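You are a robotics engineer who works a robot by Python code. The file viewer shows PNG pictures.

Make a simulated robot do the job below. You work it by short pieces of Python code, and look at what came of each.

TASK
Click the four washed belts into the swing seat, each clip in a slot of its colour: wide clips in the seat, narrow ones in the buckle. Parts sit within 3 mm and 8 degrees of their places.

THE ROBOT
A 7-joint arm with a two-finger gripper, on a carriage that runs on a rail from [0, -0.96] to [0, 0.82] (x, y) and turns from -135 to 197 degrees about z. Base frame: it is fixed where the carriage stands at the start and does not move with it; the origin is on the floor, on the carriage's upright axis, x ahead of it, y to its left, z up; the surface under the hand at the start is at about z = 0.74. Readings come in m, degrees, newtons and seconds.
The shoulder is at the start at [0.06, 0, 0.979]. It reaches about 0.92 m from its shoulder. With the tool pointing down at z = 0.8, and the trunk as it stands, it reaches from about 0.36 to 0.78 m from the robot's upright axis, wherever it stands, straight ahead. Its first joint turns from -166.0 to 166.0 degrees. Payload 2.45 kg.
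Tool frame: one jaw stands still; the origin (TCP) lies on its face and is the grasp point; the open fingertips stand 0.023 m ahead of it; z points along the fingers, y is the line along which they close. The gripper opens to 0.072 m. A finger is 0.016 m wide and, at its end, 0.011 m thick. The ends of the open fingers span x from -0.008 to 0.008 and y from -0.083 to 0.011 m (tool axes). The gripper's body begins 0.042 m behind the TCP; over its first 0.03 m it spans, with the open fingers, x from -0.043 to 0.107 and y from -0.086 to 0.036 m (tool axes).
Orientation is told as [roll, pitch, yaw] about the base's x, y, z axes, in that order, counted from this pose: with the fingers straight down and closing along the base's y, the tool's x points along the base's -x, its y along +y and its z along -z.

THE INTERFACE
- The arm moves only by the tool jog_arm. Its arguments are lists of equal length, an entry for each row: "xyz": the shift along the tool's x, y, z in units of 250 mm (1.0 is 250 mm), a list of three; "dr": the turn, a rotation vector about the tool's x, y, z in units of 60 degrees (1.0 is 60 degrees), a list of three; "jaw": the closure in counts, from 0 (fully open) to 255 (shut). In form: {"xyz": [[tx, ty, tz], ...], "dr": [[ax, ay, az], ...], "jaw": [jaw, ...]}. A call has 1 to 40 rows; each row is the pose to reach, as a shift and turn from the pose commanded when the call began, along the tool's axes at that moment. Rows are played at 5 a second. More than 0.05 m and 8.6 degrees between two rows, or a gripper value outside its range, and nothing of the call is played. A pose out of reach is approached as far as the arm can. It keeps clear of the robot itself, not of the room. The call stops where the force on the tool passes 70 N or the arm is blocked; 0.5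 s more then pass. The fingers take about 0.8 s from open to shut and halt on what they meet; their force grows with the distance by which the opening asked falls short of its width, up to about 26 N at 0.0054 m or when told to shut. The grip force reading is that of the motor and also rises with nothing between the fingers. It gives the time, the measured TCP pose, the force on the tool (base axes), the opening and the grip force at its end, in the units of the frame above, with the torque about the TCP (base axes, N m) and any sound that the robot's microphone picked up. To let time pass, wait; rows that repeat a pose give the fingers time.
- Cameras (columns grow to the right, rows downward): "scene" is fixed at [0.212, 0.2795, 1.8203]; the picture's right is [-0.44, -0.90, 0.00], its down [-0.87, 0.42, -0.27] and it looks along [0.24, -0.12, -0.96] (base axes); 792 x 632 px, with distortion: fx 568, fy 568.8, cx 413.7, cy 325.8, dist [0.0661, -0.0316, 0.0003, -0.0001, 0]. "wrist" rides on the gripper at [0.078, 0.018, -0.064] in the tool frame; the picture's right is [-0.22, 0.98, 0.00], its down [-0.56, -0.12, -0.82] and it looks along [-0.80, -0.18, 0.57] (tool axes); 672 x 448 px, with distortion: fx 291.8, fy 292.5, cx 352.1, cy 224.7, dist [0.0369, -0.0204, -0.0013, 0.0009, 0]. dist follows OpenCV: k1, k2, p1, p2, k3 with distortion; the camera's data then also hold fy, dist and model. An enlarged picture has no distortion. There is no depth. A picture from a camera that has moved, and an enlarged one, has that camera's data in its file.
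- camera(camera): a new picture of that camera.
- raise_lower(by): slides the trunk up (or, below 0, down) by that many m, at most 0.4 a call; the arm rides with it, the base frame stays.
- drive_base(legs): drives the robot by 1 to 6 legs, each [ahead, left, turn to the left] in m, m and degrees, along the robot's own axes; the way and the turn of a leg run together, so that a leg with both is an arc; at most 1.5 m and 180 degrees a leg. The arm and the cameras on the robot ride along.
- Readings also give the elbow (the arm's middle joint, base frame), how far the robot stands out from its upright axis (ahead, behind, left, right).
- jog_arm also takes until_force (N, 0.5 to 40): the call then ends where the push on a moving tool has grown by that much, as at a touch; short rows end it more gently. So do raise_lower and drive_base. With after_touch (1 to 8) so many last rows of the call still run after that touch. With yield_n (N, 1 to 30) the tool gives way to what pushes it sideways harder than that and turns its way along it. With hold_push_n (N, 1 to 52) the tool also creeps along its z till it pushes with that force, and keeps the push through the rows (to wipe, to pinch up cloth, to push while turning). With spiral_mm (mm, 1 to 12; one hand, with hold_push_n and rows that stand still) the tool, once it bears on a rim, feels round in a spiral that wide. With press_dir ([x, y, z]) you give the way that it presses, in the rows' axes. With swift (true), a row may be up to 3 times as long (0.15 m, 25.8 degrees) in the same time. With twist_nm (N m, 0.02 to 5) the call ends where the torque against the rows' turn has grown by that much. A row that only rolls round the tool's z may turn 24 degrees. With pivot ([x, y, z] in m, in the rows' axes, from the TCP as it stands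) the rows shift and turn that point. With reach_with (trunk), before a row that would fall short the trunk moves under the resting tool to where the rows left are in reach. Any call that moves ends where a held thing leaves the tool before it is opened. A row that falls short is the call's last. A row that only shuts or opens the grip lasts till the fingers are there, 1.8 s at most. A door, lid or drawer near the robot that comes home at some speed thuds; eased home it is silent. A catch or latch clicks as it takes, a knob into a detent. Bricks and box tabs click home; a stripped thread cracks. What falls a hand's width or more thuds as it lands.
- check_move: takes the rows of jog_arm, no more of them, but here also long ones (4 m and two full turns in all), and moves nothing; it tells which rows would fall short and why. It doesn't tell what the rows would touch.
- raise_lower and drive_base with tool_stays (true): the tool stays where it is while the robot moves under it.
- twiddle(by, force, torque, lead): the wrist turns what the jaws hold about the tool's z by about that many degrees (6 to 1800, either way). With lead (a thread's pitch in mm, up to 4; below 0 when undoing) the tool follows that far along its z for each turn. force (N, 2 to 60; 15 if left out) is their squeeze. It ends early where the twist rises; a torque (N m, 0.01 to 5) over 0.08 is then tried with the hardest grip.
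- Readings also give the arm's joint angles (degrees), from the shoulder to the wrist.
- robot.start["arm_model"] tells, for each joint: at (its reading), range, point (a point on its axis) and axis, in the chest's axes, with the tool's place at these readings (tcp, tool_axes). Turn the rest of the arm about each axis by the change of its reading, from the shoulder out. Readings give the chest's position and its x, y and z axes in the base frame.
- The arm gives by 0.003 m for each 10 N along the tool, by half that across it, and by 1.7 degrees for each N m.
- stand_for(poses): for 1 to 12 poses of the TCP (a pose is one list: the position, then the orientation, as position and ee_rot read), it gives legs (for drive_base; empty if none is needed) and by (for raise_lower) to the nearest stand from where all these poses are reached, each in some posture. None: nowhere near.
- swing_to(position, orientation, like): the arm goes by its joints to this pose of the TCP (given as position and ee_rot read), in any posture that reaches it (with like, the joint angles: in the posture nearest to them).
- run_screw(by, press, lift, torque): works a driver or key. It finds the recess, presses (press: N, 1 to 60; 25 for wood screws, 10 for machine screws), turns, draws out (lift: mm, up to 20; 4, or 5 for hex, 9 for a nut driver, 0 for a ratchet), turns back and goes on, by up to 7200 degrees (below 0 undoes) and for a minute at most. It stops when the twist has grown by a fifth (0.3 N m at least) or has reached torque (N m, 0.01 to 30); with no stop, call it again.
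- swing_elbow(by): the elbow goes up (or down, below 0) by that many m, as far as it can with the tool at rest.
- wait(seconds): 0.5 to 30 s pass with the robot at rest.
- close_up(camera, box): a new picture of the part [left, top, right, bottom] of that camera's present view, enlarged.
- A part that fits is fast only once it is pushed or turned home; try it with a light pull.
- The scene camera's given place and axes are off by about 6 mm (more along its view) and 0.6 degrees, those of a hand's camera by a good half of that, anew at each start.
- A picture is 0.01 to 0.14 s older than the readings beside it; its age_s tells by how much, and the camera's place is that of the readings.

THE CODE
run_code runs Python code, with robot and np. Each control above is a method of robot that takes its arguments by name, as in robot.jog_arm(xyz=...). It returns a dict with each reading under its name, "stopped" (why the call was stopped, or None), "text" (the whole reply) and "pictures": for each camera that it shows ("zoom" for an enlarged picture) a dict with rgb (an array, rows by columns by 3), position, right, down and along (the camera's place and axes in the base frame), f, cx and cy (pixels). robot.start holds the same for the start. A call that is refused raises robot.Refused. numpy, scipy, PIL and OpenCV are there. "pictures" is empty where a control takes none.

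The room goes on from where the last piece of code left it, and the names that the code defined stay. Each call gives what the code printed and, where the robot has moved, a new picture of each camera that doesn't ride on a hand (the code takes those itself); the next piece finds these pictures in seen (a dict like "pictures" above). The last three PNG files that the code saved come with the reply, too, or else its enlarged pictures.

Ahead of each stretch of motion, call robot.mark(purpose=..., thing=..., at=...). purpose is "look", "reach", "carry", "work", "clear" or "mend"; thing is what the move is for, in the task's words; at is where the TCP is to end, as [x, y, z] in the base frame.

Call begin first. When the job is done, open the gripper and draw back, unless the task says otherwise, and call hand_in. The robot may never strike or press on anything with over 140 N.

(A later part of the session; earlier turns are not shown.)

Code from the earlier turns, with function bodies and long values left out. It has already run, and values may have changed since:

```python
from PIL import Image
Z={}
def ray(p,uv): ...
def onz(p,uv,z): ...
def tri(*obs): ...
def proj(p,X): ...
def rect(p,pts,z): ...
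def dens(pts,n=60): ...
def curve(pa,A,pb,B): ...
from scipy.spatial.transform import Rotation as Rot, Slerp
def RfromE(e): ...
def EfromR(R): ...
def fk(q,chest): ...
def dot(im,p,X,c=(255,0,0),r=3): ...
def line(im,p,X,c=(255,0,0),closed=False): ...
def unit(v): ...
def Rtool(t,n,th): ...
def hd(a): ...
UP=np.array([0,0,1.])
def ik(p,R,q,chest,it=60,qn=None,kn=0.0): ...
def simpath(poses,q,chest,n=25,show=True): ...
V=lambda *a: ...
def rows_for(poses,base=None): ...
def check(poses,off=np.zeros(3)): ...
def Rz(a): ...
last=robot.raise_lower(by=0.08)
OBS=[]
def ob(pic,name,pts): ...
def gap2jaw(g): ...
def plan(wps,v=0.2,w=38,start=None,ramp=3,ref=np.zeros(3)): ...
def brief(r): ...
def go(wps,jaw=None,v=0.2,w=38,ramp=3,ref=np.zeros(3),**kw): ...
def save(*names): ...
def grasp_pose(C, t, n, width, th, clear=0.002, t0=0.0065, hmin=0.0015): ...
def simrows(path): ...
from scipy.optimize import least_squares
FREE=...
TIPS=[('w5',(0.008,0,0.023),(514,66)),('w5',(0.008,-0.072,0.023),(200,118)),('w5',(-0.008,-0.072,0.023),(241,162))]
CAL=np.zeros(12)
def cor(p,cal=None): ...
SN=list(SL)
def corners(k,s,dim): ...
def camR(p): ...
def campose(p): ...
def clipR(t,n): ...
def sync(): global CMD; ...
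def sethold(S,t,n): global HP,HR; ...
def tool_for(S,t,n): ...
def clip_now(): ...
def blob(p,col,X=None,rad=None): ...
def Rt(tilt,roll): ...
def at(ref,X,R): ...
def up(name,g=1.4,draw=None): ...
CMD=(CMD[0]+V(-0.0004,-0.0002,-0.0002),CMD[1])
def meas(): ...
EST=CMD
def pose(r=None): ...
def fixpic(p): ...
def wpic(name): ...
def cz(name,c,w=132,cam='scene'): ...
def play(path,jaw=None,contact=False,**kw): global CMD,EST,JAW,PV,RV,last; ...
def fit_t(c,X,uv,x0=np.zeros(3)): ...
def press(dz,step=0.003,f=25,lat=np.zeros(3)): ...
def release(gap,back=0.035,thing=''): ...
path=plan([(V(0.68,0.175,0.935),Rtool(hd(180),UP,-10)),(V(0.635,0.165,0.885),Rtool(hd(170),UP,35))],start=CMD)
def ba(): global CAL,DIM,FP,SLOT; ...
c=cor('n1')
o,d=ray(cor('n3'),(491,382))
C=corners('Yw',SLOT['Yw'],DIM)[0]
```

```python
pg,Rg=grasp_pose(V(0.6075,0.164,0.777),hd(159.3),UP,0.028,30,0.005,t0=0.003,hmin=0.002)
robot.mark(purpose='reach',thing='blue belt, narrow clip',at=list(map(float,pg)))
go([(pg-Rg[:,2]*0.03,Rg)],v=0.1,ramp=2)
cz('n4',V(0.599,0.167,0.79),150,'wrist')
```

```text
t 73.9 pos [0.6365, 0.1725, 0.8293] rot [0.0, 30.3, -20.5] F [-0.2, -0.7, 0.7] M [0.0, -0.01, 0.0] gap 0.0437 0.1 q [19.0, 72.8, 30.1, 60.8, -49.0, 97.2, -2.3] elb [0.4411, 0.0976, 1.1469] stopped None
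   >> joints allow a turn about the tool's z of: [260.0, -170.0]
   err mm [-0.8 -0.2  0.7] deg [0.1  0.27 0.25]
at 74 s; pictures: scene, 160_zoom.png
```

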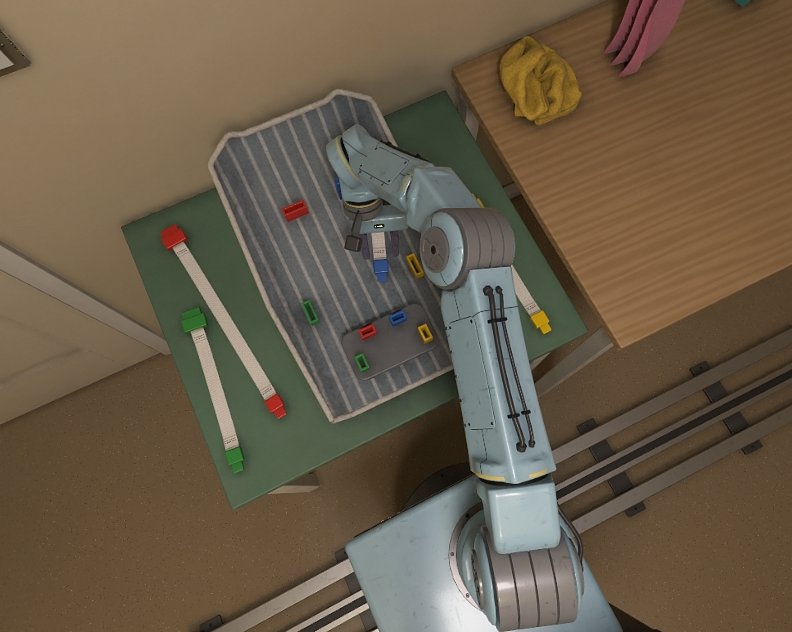

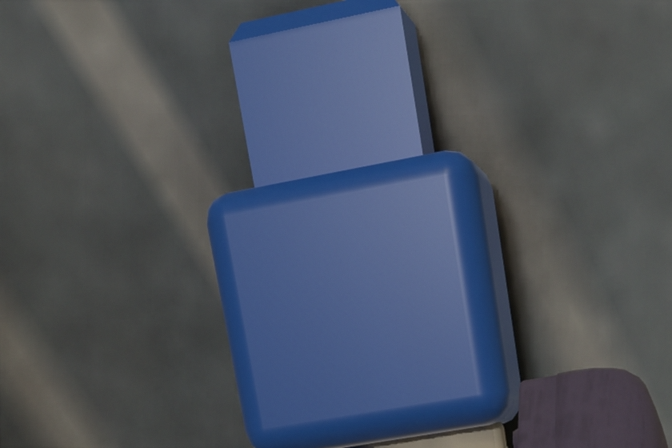

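```python
A=[(269,57),(416,57),(236,193),(431,194),(421,380),(231,376)];B=[(229,42),(400,7),(223,214),(447,168),(480,396),(261,431)]
P=[tri((cor('n1'),a),(cor('n4'),b)) for a,b in zip(A,B)]
for x in P: print(x)
P=np.array([x[0] for x in P]);print(np.linalg.norm(P[0]-P[1]),np.linalg.norm(P[2]-P[3]),np.linalg.norm(P[4]-P[5]),np.linalg.norm(P[3]-P[4]))
# model fit: centre, yaw, pitch, roll, sizes
def mdl(x):
    R=Rot.from_euler('ZYX',x[3:6]).as_matrix();tw,tl,a,b,tt=x[6:11]
    return x[:3]+np.array([[tl,tw/2,tt],[tl,-tw/2,tt],[a,b,x[11]],[a,-b,x[11]],[-a,-b,x[11]],[-a,b,x[11]],[tl,-tw/2,-tt]])@R.T
def rs(x):
    X=mdl(x);return np.r_[(proj(cor('n1'),X[:6]+x[12:15])-A).ravel(),(proj(cor('n4'),X)-np.array(B+[(414,25)])).ravel(),x[12:15]/0.0004,(x[11]-0.007)/0.0007,x[4:6]/0.03]
o=least_squares(rs,np.r_[0.607,0.164,0.785,np.radians(159),0,0,0.0175,0.026,0.0105,0.0115,0.003,0.007,0,0,0],x_scale=0.001);print(o.x,np.degrees(o.x[3:6]),o.fun.round(1))
```

```text
(array([0.5793, 0.1652, 0.7822]), [0.0, 0.0])
(array([0.5858, 0.1817, 0.783 ]), [0.0001, 0.0001])
(array([0.5925, 0.1569, 0.7879]), [0.0001, 0.0001])
(array([0.6006, 0.179 , 0.789 ]), [0.0001, 0.0001])
(array([0.62  , 0.1716, 0.7947]), [0.0001, 0.0001])
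(array([0.6119, 0.15  , 0.7943]), [0.0002, 0.0002])
0.017747118394216877 0.023550898496798974 0.02312011186432923 0.021500979284099664
[ 0.6075  0.1633  0.7826  2.7758  0.2007 -0.0039  0.0178  0.027   0.0108  0.0117  0.0032  0.0069  0.0002  0.0004  0.0001] [159.0431  11.4978  -0.2215] [ 0.5  0.4 -0.   1.2  0.3 -1.9 -0.2  0.1 -0.1  0.9 -0.8 -0.7 -0.1  0.7 -1.2 -1.2 -1.8 -0.3 -0.8  2.3  1.3 -0.4  2.  -0.4  0.9 -0.8  0.5  1.   0.3
 -0.2  6.7 -0.1]
at 74 s; pictures: none, as the robot has not moved
```

```python
def rs(x):
    X=mdl(x);return np.r_[(proj(cor('n1'),X[:6]+x[12:15])-A).ravel(),(proj(cor('n4'),X)-np.array(B+[(414,25)])).ravel(),x[12:15]/0.0004,(x[11]-0.007)/0.002]
o=least_squares(rs,o.x,x_scale=0.001);print(o.x,np.degrees(o.x[3:6]),o.fun.round(1));print(np.sqrt(np.diag(np.linalg.inv(o.jac.T@o.jac))))
Rc=Rot.from_euler('ZYX',o.x[3:6]).as_matrix();Cc=o.x[:3];print(Rc)
for th in (42,45):
    pg,Rg=grasp_pose(Cc-Rc[:,2]*0.007,Rc[:,0],Rc[:,2],0.028,th,0.003,t0=0.005,hmin=0.002)
    W=pg-Rg[:,2]*0.182;print(th,pg,EfromR(Rg),W,check([(pg,Rg)])['text'])
    for y in (0.135,0.157,0.179):
        v=V(0.75,y,0.878)-pg;print(v@Rg[:,2],np.linalg.norm(np.cross(v,Rg[:,2])))
```

```text
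[0.6075 0.1632 0.7837 2.7811 0.2613 0.0027 0.0179 0.0275 0.0109 0.0117 0.0029 0.0057 0.0002 0.0004 0.0001] [159.3458  14.9737   0.1568] [-0.2  0.6 -0.1  0.9  1.  -1.3 -0.2 -0.1  0.2  0.3 -1.1 -0.4  0.3  0.7 -0.4 -1.9 -0.2 -0.3 -0.3  1.5  0.5 -0.7  0.3  0.7  0.   0.   0.5  1.1  0.3
 -0.7]
[0.0001 0.0004 0.0016 0.0033 0.0175 0.0124 0.0002 0.0004 0.0001 0.0001 0.0002 0.0006 0.0001 0.0002 0.0004]
[[-0.904  -0.3534 -0.2408]
 [ 0.3407 -0.9355  0.0937]
 [-0.2584  0.0026  0.966 ]]
42 [0.6187 0.1772 0.8032] [ -0.1701  27.0262 -20.772 ] [0.6962 0.1484 0.9653] every row is in reach
-0.12926086473692283 0.08894648036429564
-0.1257765938379951 0.08618763431974279
-0.12229232293906742 0.08881925445913824
45 [0.6196 0.1768 0.8029] [ -0.175   30.0262 -20.7822] [0.705  0.145  0.9605] every row is in reach
-0.1334790484876971 0.08109594963393092
-0.12963580368190902 0.0789382067464938
-0.12579255887612095 0.08260984723627626
at 74 s; pictures: scene
```

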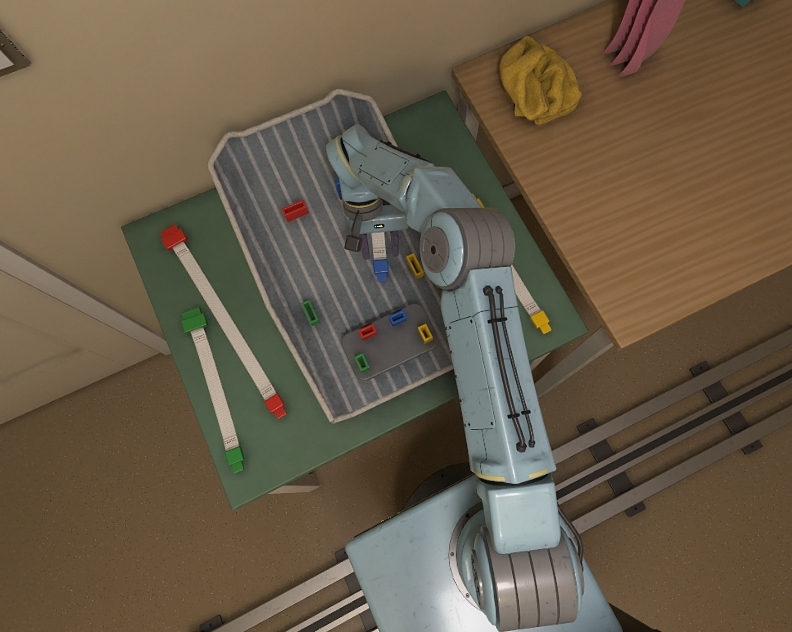

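```python
pg,Rg=grasp_pose(Cc-Rc[:,2]*0.007,Rc[:,0],Rc[:,2],0.028,41,0.002,t0=0.005,hmin=0.002)
r=go([(pg+Rg[:,1]*0.002-Rg[:,2]*0.01,Rg),(pg,Rg)],v=0.03,ramp=0,until_force=5)
wpic('g0');cz('g1',(305,170),200,'wrist');save('g1')
if not r['stopped']:
    play([CMD]*2,255);cz('g2',(305,170),200,'wrist');save('g2')
```

```text
t 75.5 pos [0.6196, 0.1781, 0.8029] rot [-0.5, 26.2, -20.6] F [-0.1, 0.3, -0.1] M [0.0, 0.03, 0.02] gap 0.0437 0.0 q [20.6, 71.4, 30.5, 69.9, -47.2, 83.9, 6.2] elb [0.4375, 0.0893, 1.1573] stopped None
   >> joints allow a turn about the tool's z of: [270.0, -180.0]
   err mm [0.1 1.4 0.2] deg [-0.21  0.2   0.31]
t 76.5 pos [0.6196, 0.1782, 0.8029] rot [-0.5, 26.2, -20.6] F [0.6, 0.3, 1.0] M [-0.01, -0.03, 0.01] gap 0.0281 25.9 q [20.6, 71.4, 30.5, 69.9, -47.2, 83.9, 6.2] elb [0.4375, 0.0893, 1.1573] stopped None
   >> mean force: [0.0, -0.05, -0.06]
   >> joints allow a turn about the tool's z of: [270.0, -180.0]
   err mm [0.1 0.9 0.1] deg [-0.12  0.11  0.18]
at 77 s; pictures: scene, g1.png, g2.png
```

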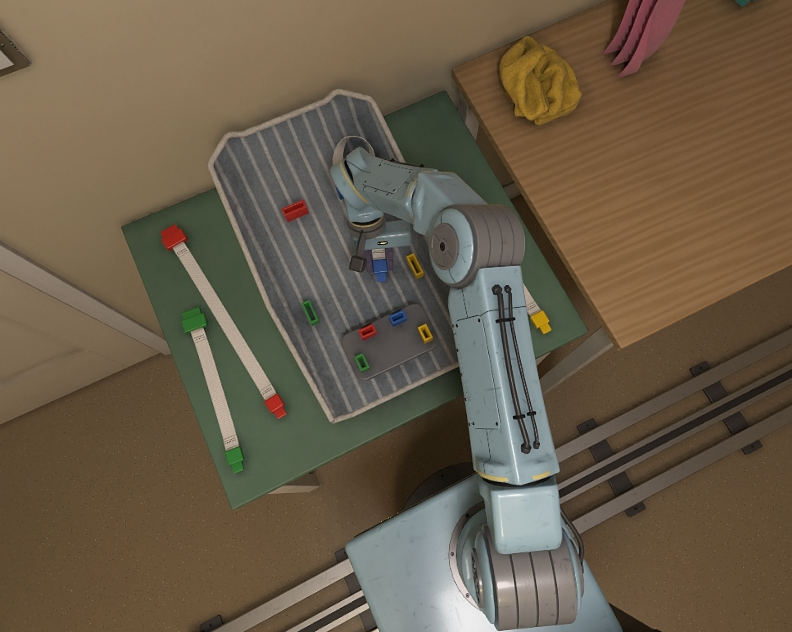

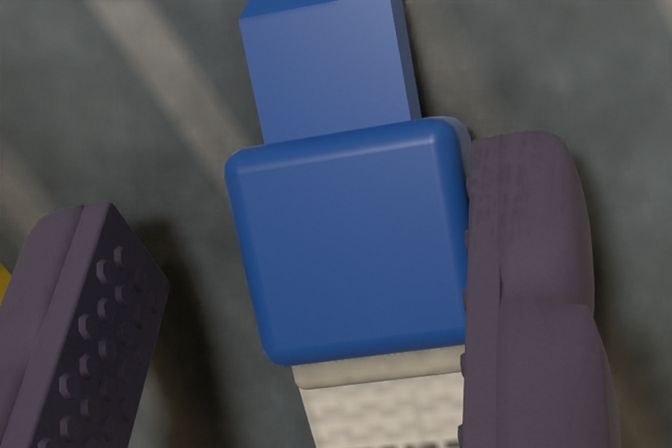

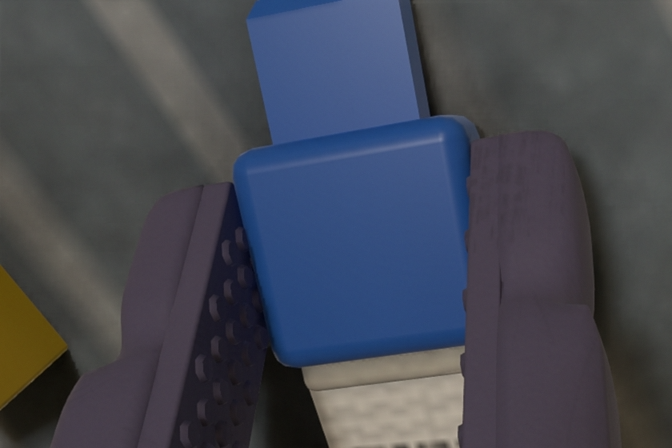

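```python
sethold(Cc+Rc[:,0]*0.013,Rc[:,0],Rc[:,2]);HP[1]=-0.014;HG=HP-HR[:,0]*0.030
sn=SLOT['Bn'];ya=np.degrees(sn[3])
wps=[at(HG,V(0.60,0.16,0.90),Rtool(hd(140),UP,15)),at(HG,V(0.56,0.165,1.03),Rtool(hd(90),UP,0)),at(HG,V(0.505,0.175,1.085),Rtool(hd(45),UP,-10)),at(HG,V(0.465,0.183,1.02),Rtool(hd(10),UP,-30))]
path=plan(wps,v=0.15,start=CMD,ref=HG);fin=tool_for(sn[:3]+V(0,0,0.022),-UP,hd(ya))
simrows(path+plan([fin],start=path[-1]));print(check(path+[fin])['text'])
WH=SLOT['Bw'][:3]+V(0,0,0.03)
print([round(float(np.linalg.norm(p+R@HG-WH)),3) for p,R in path+[fin]])
```

```text
held [ 0.0056 -0.0167  0.0285] theta 41.07425200122014
0 [0.617 0.177 0.808] [ 21.  70.  31.  71. -47.  83.   8.] 0.0001 [0.43 0.09 1.16]
4 [0.601 0.18  0.9  ] [ 26.  55.  33.  87. -39.  69.  29.] 0.0 [0.39 0.08 1.26]
8 [0.587 0.182 0.986] [ 24.  40.  29.  96. -32.  61.  58.] 0.0 [0.33 0.11 1.35]
12 [0.572 0.182 1.043] [ 17.  31.  20.  98. -30.  62.  84.] 0.0 [0.29 0.15 1.39]
16 [0.544 0.18  1.084] [ 11.  25.  12.  99. -32.  71. 109.] 0.0 [0.26 0.18 1.41]
20 [0.512 0.176 1.078] [  5.  26.   6. 100. -34.  82. 130.] 0.0 [0.27 0.19 1.41]
24 [0.487 0.173 1.023] [  3.  33.   1. 101. -34.  89. 144.] 0.0 [0.31 0.2  1.38]
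28 [0.492 0.172 0.971] [  3.  42.   0.  97. -33.  93. 146.] 0.0 [0.36 0.19 1.33]
32 [0.502 0.171 0.89 ] [  4.  57.  -1.  88. -34. 102. 146.] 0.0001 [0.42 0.19 1.25]
every row is in reach
[0.162, 0.157, 0.152, 0.15, 0.155, 0.165, 0.177, 0.189, 0.201, 0.214, 0.226, 0.239, 0.253, 0.267, 0.281, 0.294, 0.306, 0.317, 0.326, 0.33, 0.332, 0.331, 0.329, 0.327, 0.326, 0.325, 0.276]
at 77 s; pictures: scene
```

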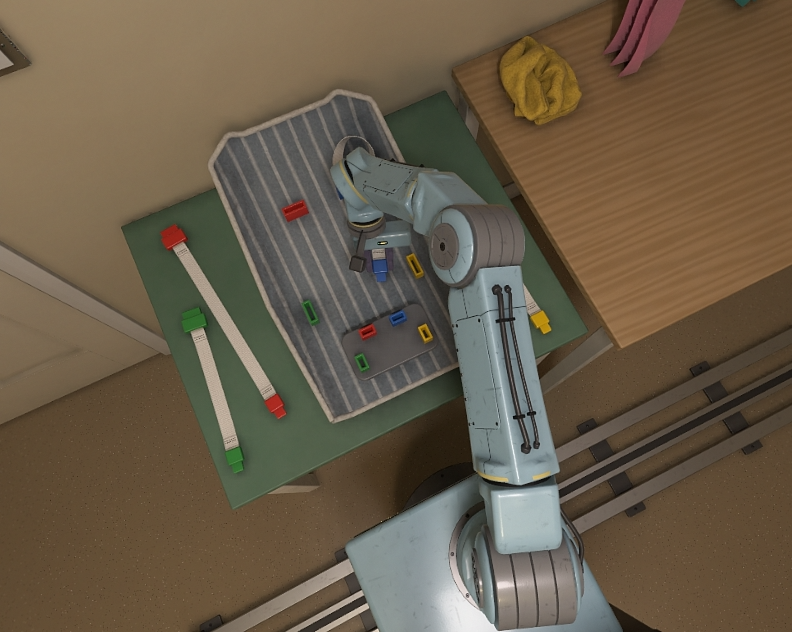

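```python
wps=[at(HG,V(0.60,0.16,0.90),Rtool(hd(145),UP,15)),at(HG,V(0.56,0.16,1.04),Rtool(hd(125),UP,0)),at(HG,V(0.505,0.165,1.085),Rtool(hd(110),UP,-12)),at(HG,V(0.47,0.175,1.01),Rtool(hd(95),UP,-32)),tool_for(sn[:3]+V(0,0,0.035),-UP,hd(80))]
path=plan(wps,v=0.16,start=CMD,ref=HG);print(len(path),check(path)['text'])
robot.mark(purpose='carry',thing='blue belt, narrow clip',at=list(map(float,fin[0])))
play(path)
wpic('i0');cz('i2',(365,255),230);up('i0',1.2,draw='Bn');save('i2')
```

```text
21 every row is in reach
t 81.1 pos [0.502, 0.1987, 0.9034] rot [0.1, -49.1, -100.3] F [0.1, 0.5, 0.7] M [0.0, -0.01, 0.01] gap 0.0281 26.4 q [-11.0, 47.2, 5.3, 110.4, -75.4, 75.2, 138.1] elb [0.3766, 0.275, 1.3102] stopped None
   >> joints allow a turn about the tool's z of: [150.0, -310.0]
   err mm [ 0.1 -1.   0.8] deg [-0.13 -0.32 -0.14]
at 81 s; pictures: scene, i0.png, i2.png
```

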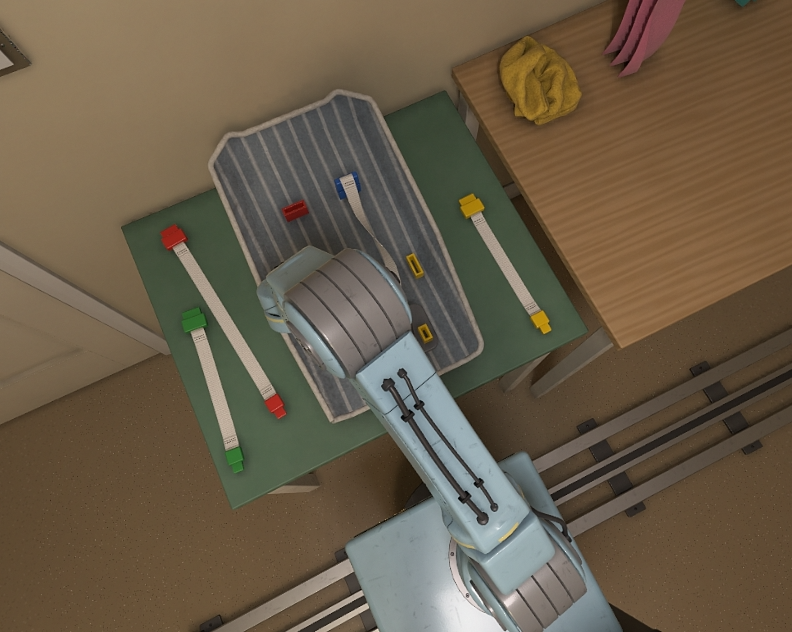

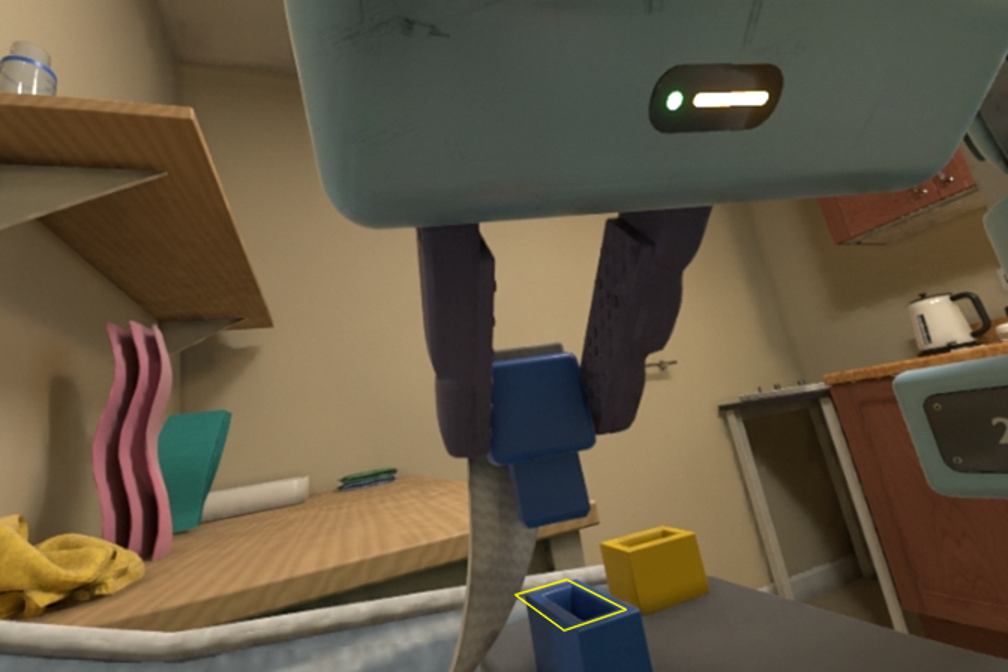

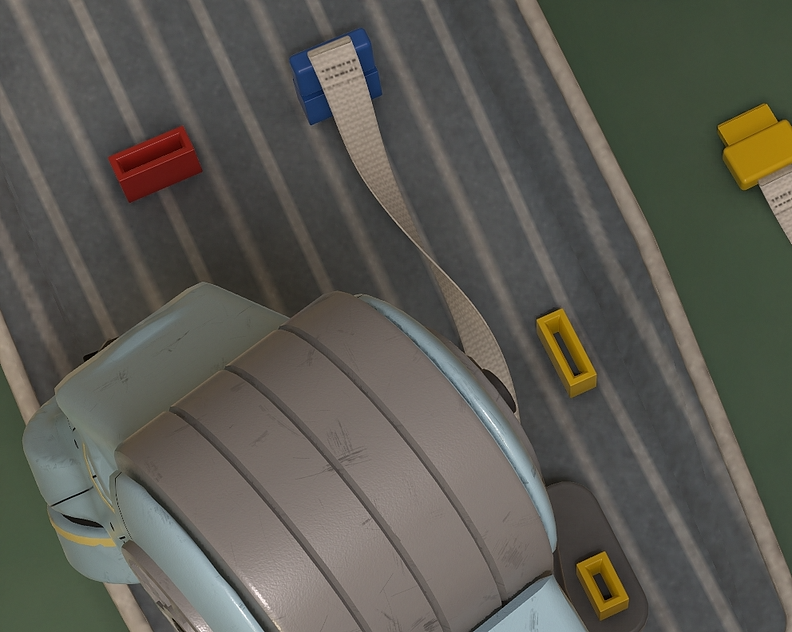

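```python
cz('b1',(260,55),160,'wrist');Image.fromarray(np.clip(Z['b1']['rgb']*1.7,0,255).astype(np.uint8)).save('raw.png')
```

```text
at 81 s; pictures: raw.png
```

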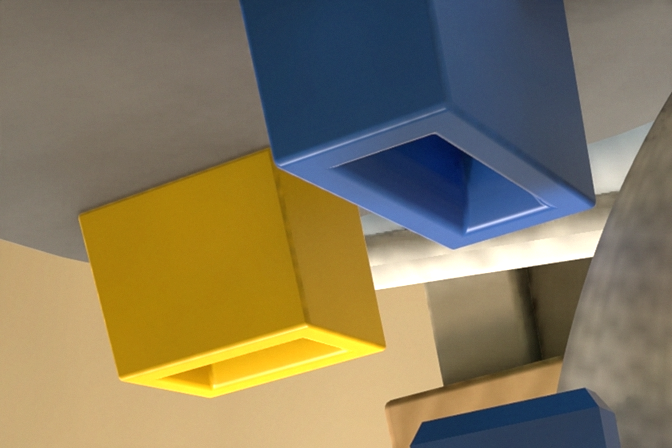

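```python
ob('b1','Bn',[(446,107),(596,206),(454,249),(276,166)]);ob('b1','Yn',[(306,323),(385,348),(211,398),(118,378)])
ba()
c=cor('b1');d=fit_t(c,corners('Bn',SLOT['Bn'],DIM),[(446,107),(596,206),(454,249),(276,166)]);print(d)
sn=SLOT['Bn'];ya=np.degrees(sn[3]);tg=sn[:3]+d[0]*0.5
go([tool_for(tg+V(0,0,0.022),-UP,hd(55)),tool_for(tg+V(0,0,0.021),-UP,hd(ya))],ref=HP,w=32,ramp=2)
wpic('i0');cz('i2',(365,255),230);up('i0',1.2,draw='Bn');save('i2')
def raw(n,g=1.7): Image.fromarray(np.clip(Z[n]['rgb']*g,0,255).astype(np.uint8)).save(n+'r.png')
cz('b2',(310,100),170,'wrist');raw('b2')
```

```text
cal [ 0.0015  0.0021 -0.0013  0.0085  0.0004 -0.0041 -0.0046  0.0084  0.0035  0.0021 -0.0002 -0.0077] 
sd [0.0005 0.0007 0.0007 0.0019 0.0018 0.0025 0.0036 0.0035 0.0032 0.0034 0.0037 0.0024] dim [0.044  0.0277 0.016 ]
Yw [ 0.5784  0.1054  0.7935 -0.0083] [0.0005 0.0006 0.0008]
Gw [ 0.5806  0.3251  0.7935 -0.0065] [0.0009 0.0008 0.0008]
Bw [ 0.7592  0.1585  0.8495 -0.0099] [0.0008 0.0005 0.0008]
Rw [ 0.7603  0.2686  0.8494 -0.0087] [0.0009 0.0007 0.0009]
Bn [ 0.4832  0.1864  0.844  -0.0074] [0.0006 0.0007 0.0009]
Rn [ 0.4838  0.2464  0.844  -0.0081] [0.0009 0.0008 0.0009]
Yn [ 0.4358  0.1548  0.844  -0.0084] [0.0006 0.0008 0.0009]
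Gn [ 0.437   0.2788  0.844  -0.0083] [0.0008 0.0009 0.0009]
{'bt0': array([ 0.8422, -0.0231,  0.7497]), 'bt1': array([ 0.8402, -0.0572,  0.7502]), 'yt0': array([ 0.6819, -0.0477,  0.7506]), 'yt1': array([ 0.6821, -0.0818,  0.7495])}
rms 0.7260924102022054 worst [(('s2', 'Bn', 3), array([0.1, 3.5])), (('s3', 'Gw', 3), array([-1.8,  2.9])), (('s2', 'Rn', 3), array([-0. ,  2.5])), (('w5', (0.008, 0, 0.023), (514, 66)), array([-2.3, -0.2]))]
(array([0.    , 0.0005, 0.0003]), np.float64(1.0793729935024439))
t 84.6 pos [0.502, 0.1738, 0.8874] rot [-0.3, -49.0, 179.6] F [0.2, 0.5, -0.2] M [-0.01, 0.02, -0.03] gap 0.0281 25.7 q [6.2, 56.9, 3.8, 87.7, -36.4, 102.0, 148.7] elb [0.4189, 0.1765, 1.2473] stopped None
   >> joints allow a turn about the tool's z of: [130.0, -340.0]
   err mm [ 1.2  0.9 -1.1] deg [-0.08  0.05 -0.08]
at 85 s; pictures: scene, i0.png, i2.png, b2r.png
```

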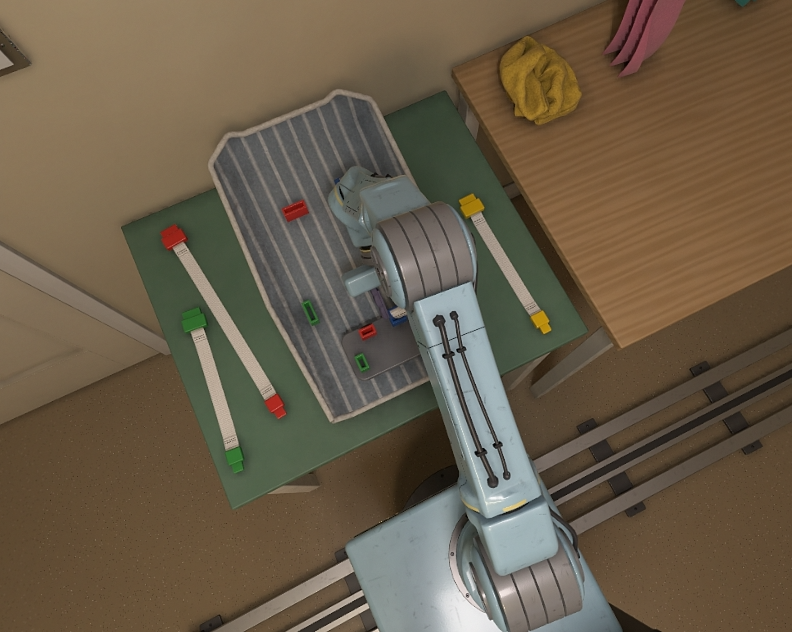

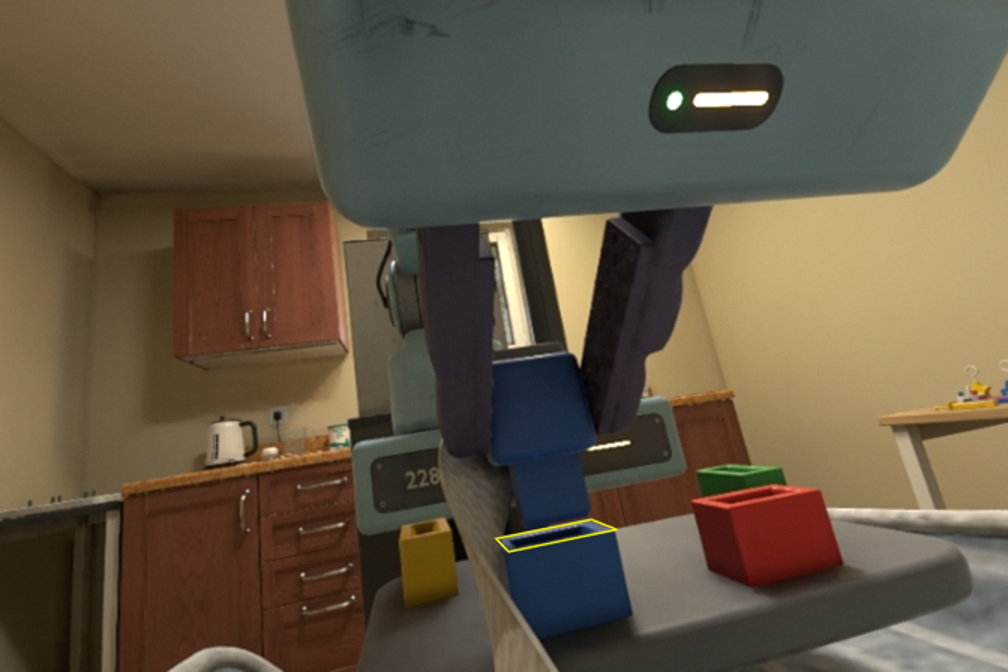

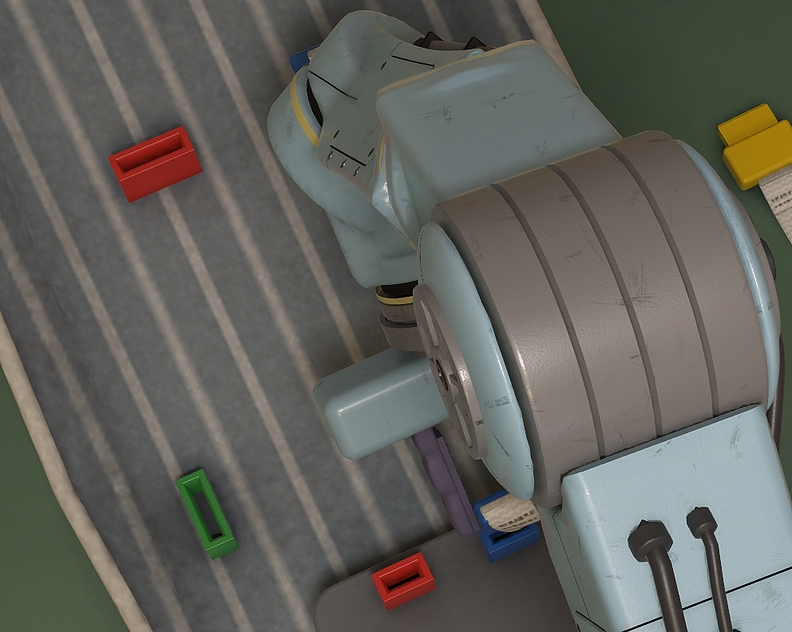

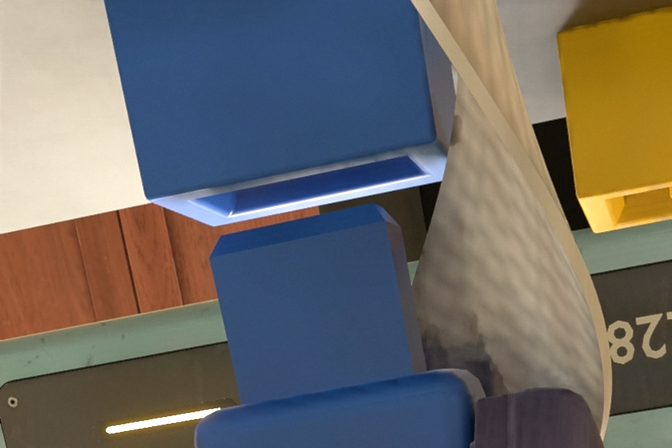

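```python
def align(pic,k,suv,tuv):
    c=cor(pic);idx=[i for i,q in enumerate(suv) if q is not None]
    ds,e=fit_t(c,corners(k,SLOT[k],V(0.044,0.028,0.016))[idx],[suv[i] for i in idx]);S,CR=clip_now();wd=0.034 if k[1]=='w' else 0.018
    dt,e2=fit_t(c,S+np.array([[0.0145,wd/2,0.003],[0.0145,-wd/2,0.003],[0.0145,-wd/2,-0.003]])[:len(tuv)]@CR.T,tuv)
    rel=SLOT[k][:3]+ds-(S+dt)
    print('slot shift',ds*1000,round(e,1),'tongue shift',dt*1000,round(e2,1),'\nto go (picture)',rel*1000,'to go (model)',(SLOT[k][:3]-S)*1000);return rel
rel=align('b2','Bn',[(147,200),(437,140),(442,181),(215,227)],[(210,259),(386,221),(401,231)])
```

```text
slot shift [-5.0758  1.102  -1.0845] 7.2 tongue shift [ 0.7448  0.0932 -1.0149] 1.1 
to go (picture) [ -6.24     0.4836 -20.8212] to go (model) [ -0.4194  -0.5251 -20.7515]
at 85 s; pictures: none, as the robot has not moved
```

```python
rel=align('b2','Bn',[(147,200),(437,140),None,(215,227)],[(210,259),(386,221),(401,231)])
if np.linalg.norm(rel[:2])<0.0025:
    robot.mark(purpose='work',thing='blue belt, narrow clip into the buckle',at=list(map(float,CMD[0]+rel)))
    press(-rel[2]+0.003,lat=V(rel[0]*0.6,rel[1]*0.6,0))
    cz('i5',(310,135),220,'wrist');up('i5',1.6)
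```

```text
slot shift [ 0.6958 -1.2032  0.1987] 0.7 tongue shift [ 0.7448  0.0932 -1.0149] 1.1 
to go (picture) [ -0.4684  -1.8216 -19.5379] to go (model) [ -0.4194  -0.5251 -20.7515]
t 87.5 pos [0.5001, 0.1728, 0.8689] rot [-0.4, -49.8, 179.9] F [-3.2, 0.7, 13.3] M [0.06, 0.41, 0.15] gap 0.0281 26.0 q [6.8, 59.5, 4.7, 86.8, -36.7, 100.8, 149.7] elb [0.4267, 0.171, 1.2337] stopped None
   >> mean force: [-3.0, 0.4, 13.74]
   >> joints allow a turn about the tool's z of: [130.0, -340.0]
   >> heard: snap
   err mm [-1.9  2.   3.2] deg [0.07 0.82 0.15]
shoulder [0.4811 0.1878 0.8458]
at 87 s; pictures: scene, i5.png
```

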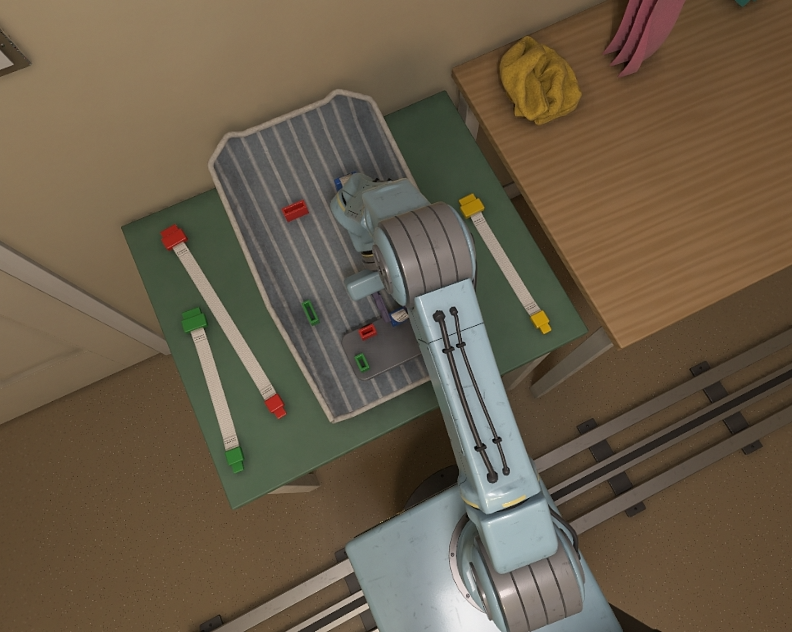

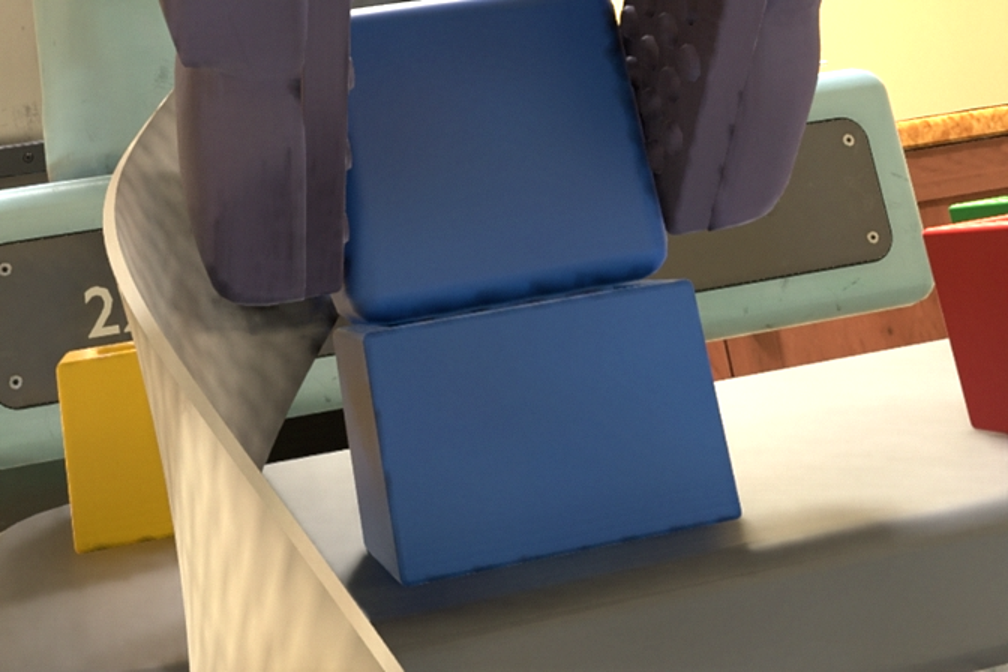

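```python
def pull():
    dz=EST[0][2]-CMD[0][2]
    r=press(-(np.clip(dz,0.002,0.004)+0.003),f=30);F=r.get('mean force',r['ft_force']);return F[2]<-3.5
ok=pull();print(ok)
if ok:
    release(0.040,back=0.04,thing='blue belt, narrow clip');PV=0.0015**2;RV=0.2**2
wpic('i0');cz('i2',(375,275),230);up('i0',1.2);save('i2')
```

```text
t 88.7 pos [0.4998, 0.1703, 0.8722] rot [-0.3, -49.0, 179.6] F [-2.7, 0.8, -0.2] M [0.04, 0.12, 0.04] gap 0.0281 26.5 q [6.8, 58.7, 4.6, 87.4, -36.3, 100.2, 150.0] elb [0.4252, 0.1684, 1.2371] stopped None
   >> mean force: [-2.45, 0.99, -3.22]
   >> joints allow a turn about the tool's z of: [130.0, -340.0]
   >> heard: pop
   err mm [-1.1 -0.3  0.8] deg [-0.07  0.11 -0.05]
shoulder [0.4823 0.1855 0.8493]
False
at 89 s; pictures: scene, i0.png, i2.png
```

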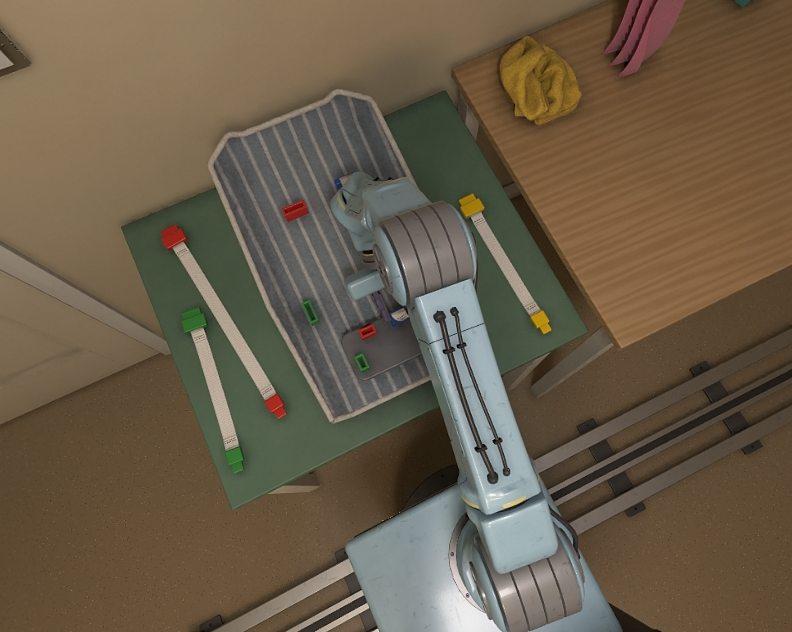

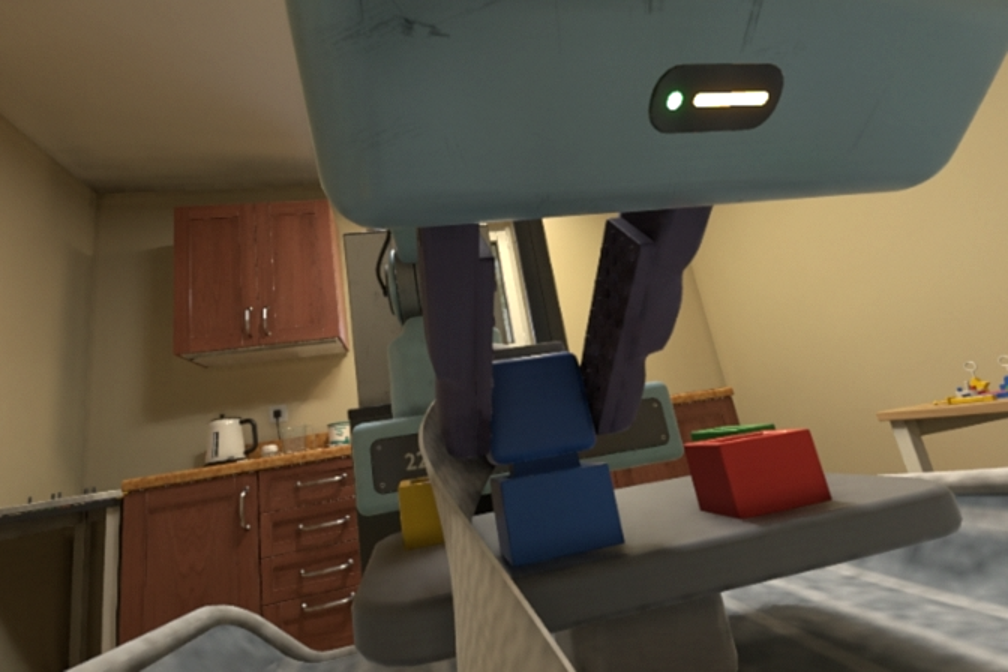

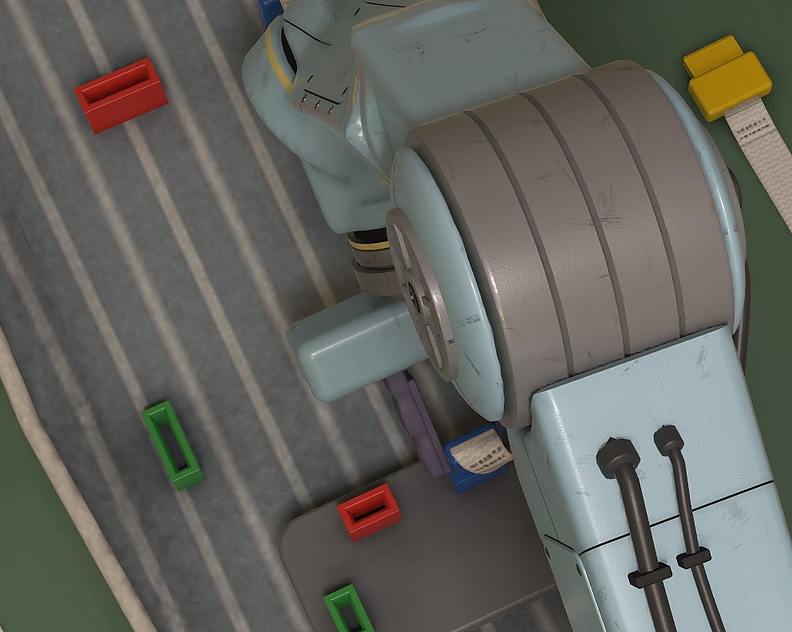

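```python
p,R=CMD
robot.mark(purpose='work',thing='blue belt, narrow clip into the buckle again',at=list(map(float,p-UP*0.003)))
play([(p+V(-0.0007,0.0002,0.005*i),R) for i in (1,2,3)])
print(clip_now()[0]);cz('i4',(310,115),220,'wrist');up('i4',1.6)
press(0.015+0.0062+0.0008)
cz('i5',(310,135),220,'wrist');up('i5',1.6)
```

```text
t 89.7 pos [0.4994, 0.1708, 0.8856] rot [-0.3, -49.1, 179.7] F [0.4, 0.2, 0.1] M [0.02, -0.04, -0.01] gap 0.0281 25.8 q [6.7, 57.0, 4.4, 88.0, -36.7, 101.5, 149.1] elb [0.4215, 0.1695, 1.249] stopped None
   >> joints allow a turn about the tool's z of: [130.0, -340.0]
   err mm [-1.2 -0.9 -0.3] deg [-0.08  0.1   0.06]
[0.4823 0.1857 0.8634]
t 92.7 pos [0.4998, 0.1714, 0.8677] rot [-0.4, -49.6, 179.9] F [-1.9, -0.6, 15.0] M [0.06, 0.36, 0.06] gap 0.0281 26.4 q [6.4, 59.4, 3.9, 86.9, -36.1, 100.6, 149.4] elb [0.4293, 0.1718, 1.2314] stopped None
   >> mean force: [-1.62, -0.11, 15.04]
   >> joints allow a turn about the tool's z of: [130.0, -340.0]
   >> heard: snap
   err mm [-0.4  0.3  3.8] deg [0.06 0.56 0.06]
shoulder [0.4817 0.186  0.8454]
at 93 s; pictures: scene, i4.png, i5.png
```

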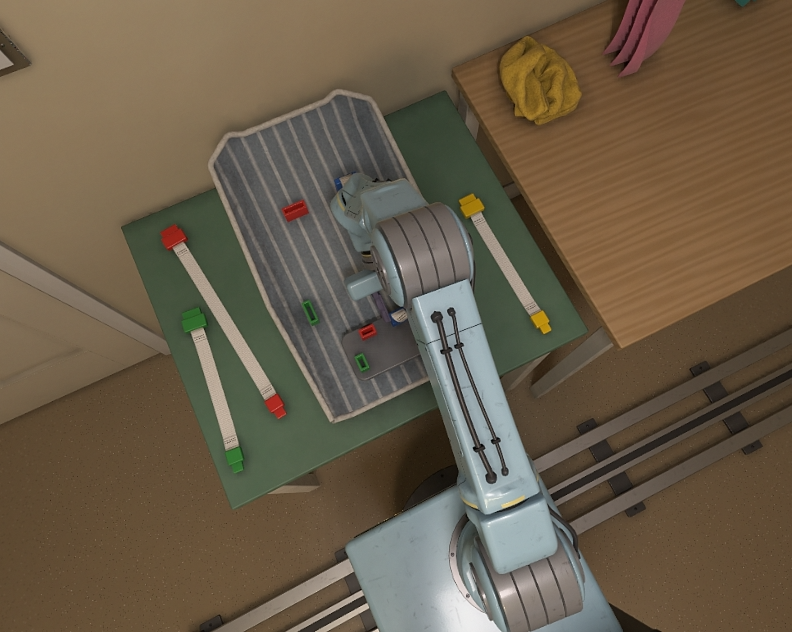

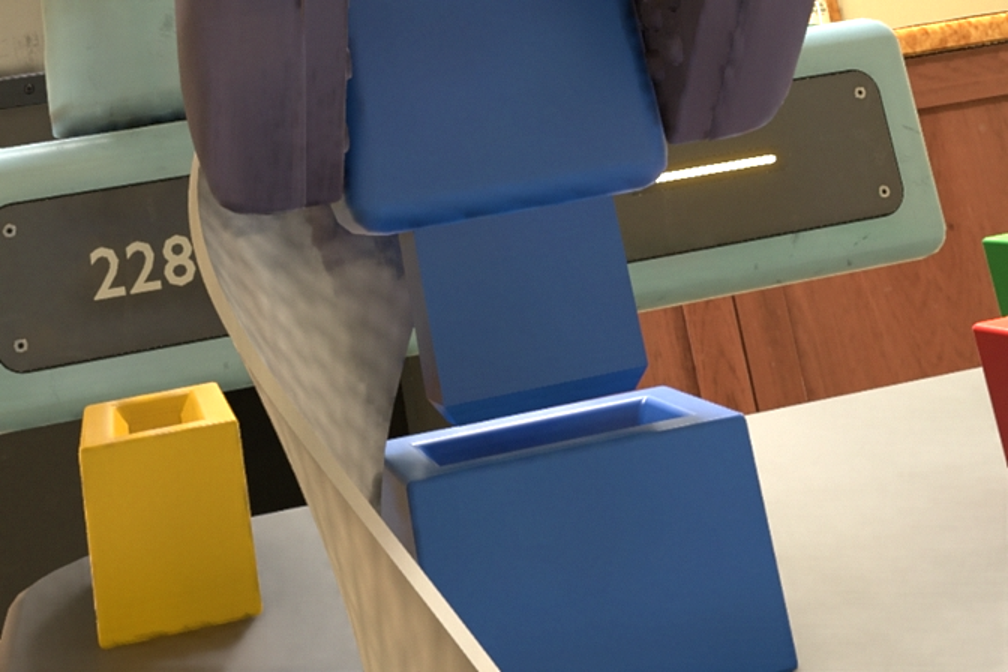

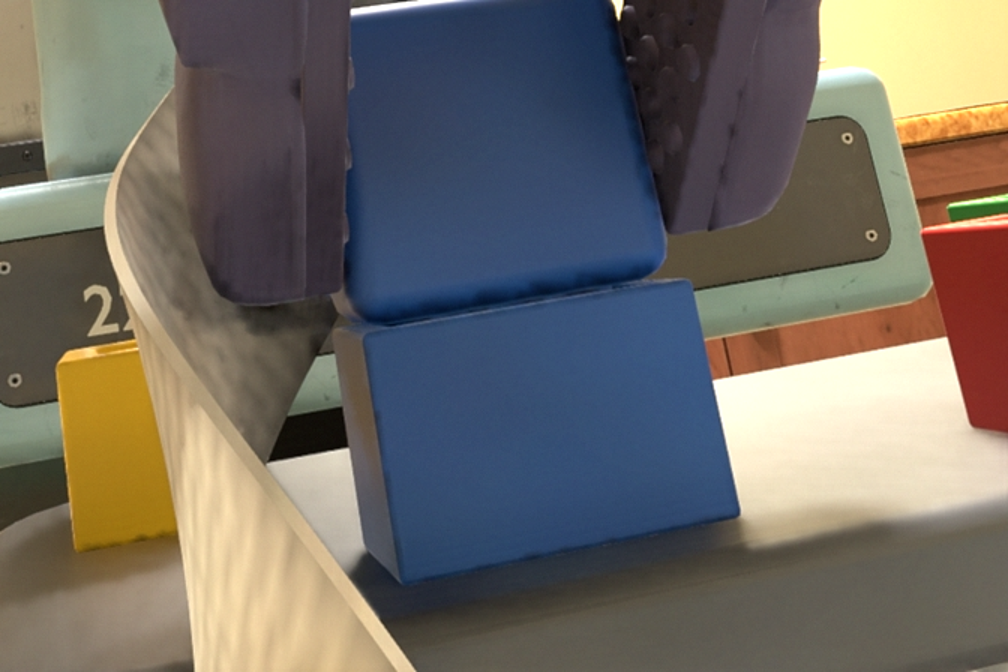

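```python
def Fz(): return last.get('mean force',last['ft_force'])[2]
f0=Fz();press(-0.0047,f=35);f1=Fz();k=(f0-f1)/4.7;print('stiff',k)
if f1>-3.5 and 'pop' not in last['text']:
    press(-min(0.002,(f1+5)/k/1000),f=35)
cz('i5',(310,135),220,'wrist');up('i5',1.6)
```

```text
t 93.8 pos [0.4997, 0.1714, 0.8678] rot [-0.5, -49.3, 179.8] F [2.2, 0.8, -2.2] M [-0.1, 0.23, 0.02] gap 0.0281 25.8 q [6.4, 59.1, 3.9, 87.3, -35.8, 99.9, 149.6] elb [0.4265, 0.1729, 1.2354] stopped None
   >> mean force: [0.72, 0.61, -0.23]
   >> joints allow a turn about the tool's z of: [130.0, -340.0]
   err mm [-0.7  0.6 -1.1] deg [0.1  0.23 0.01]
shoulder [0.4815 0.1863 0.8451]
stiff 3.2489361702127657
t 94.6 pos [0.4997, 0.1715, 0.8679] rot [-0.3, -49.0, 179.7] F [1.8, 0.2, -9.0] M [-0.15, 0.1, 0.02] gap 0.0281 25.6 q [6.3, 58.9, 3.9, 87.6, -35.6, 99.4, 149.9] elb [0.4261, 0.1735, 1.2365] stopped None
   >> mean force: [1.46, 0.44, -9.02]
   >> joints allow a turn about the tool's z of: [130.0, -340.0]
   err mm [-0.3  0.6 -2.4] deg [-0.03  0.03  0.04]
shoulder [0.482  0.1862 0.8452]
at 95 s; pictures: scene, i5.png
```

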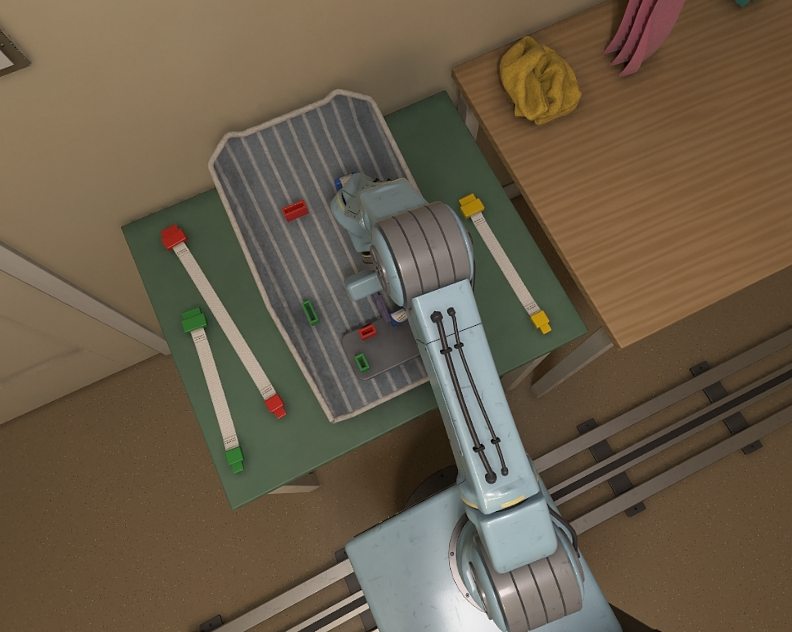

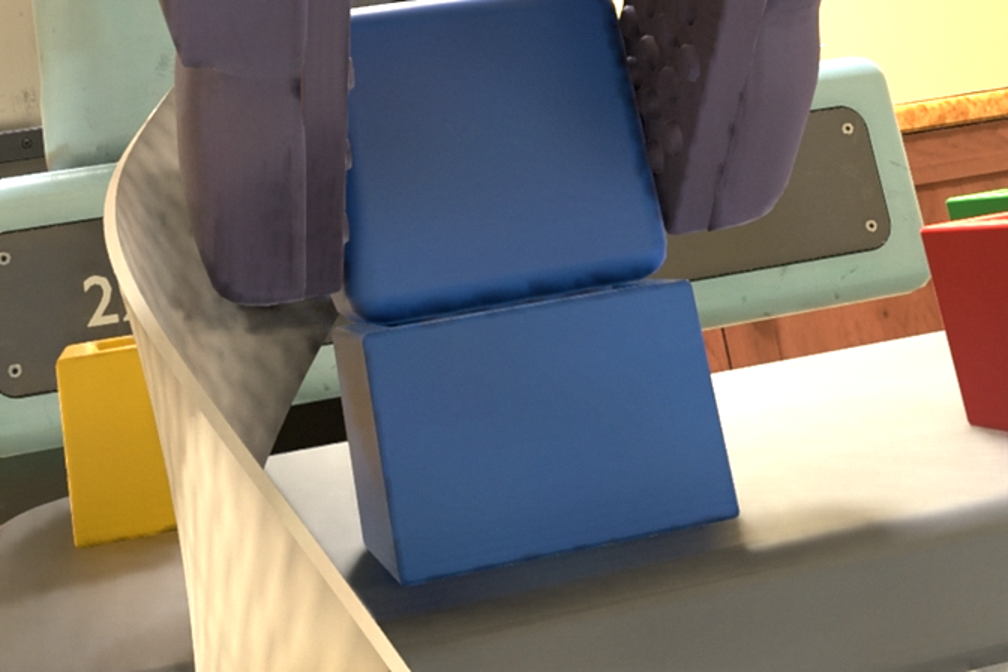

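```python
release(0.040,back=0.045,thing='blue belt, narrow clip');PV=0.0015**2;RV=0.2**2
wpic('i0');cz('i2',(375,275),230);up('i0',1.2);save('i2')
```

```text
t 96.7 pos [0.5337, 0.1701, 0.9066] rot [-0.2, -48.9, 179.8] F [-0.1, -0.1, -1.9] M [-0.02, -0.01, 0.0] gap 0.04 0.1 q [6.4, 58.4, 4.3, 79.2, -41.5, 111.6, 143.7] elb [0.4241, 0.1697, 1.2418] stopped None
   >> joints allow a turn about the tool's z of: [120.0, -330.0]
   err mm [-0.5  1.4 -0.4] deg [-0.02 -0.04  0.16]
at 97 s; pictures: scene, i0.png, i2.png
```

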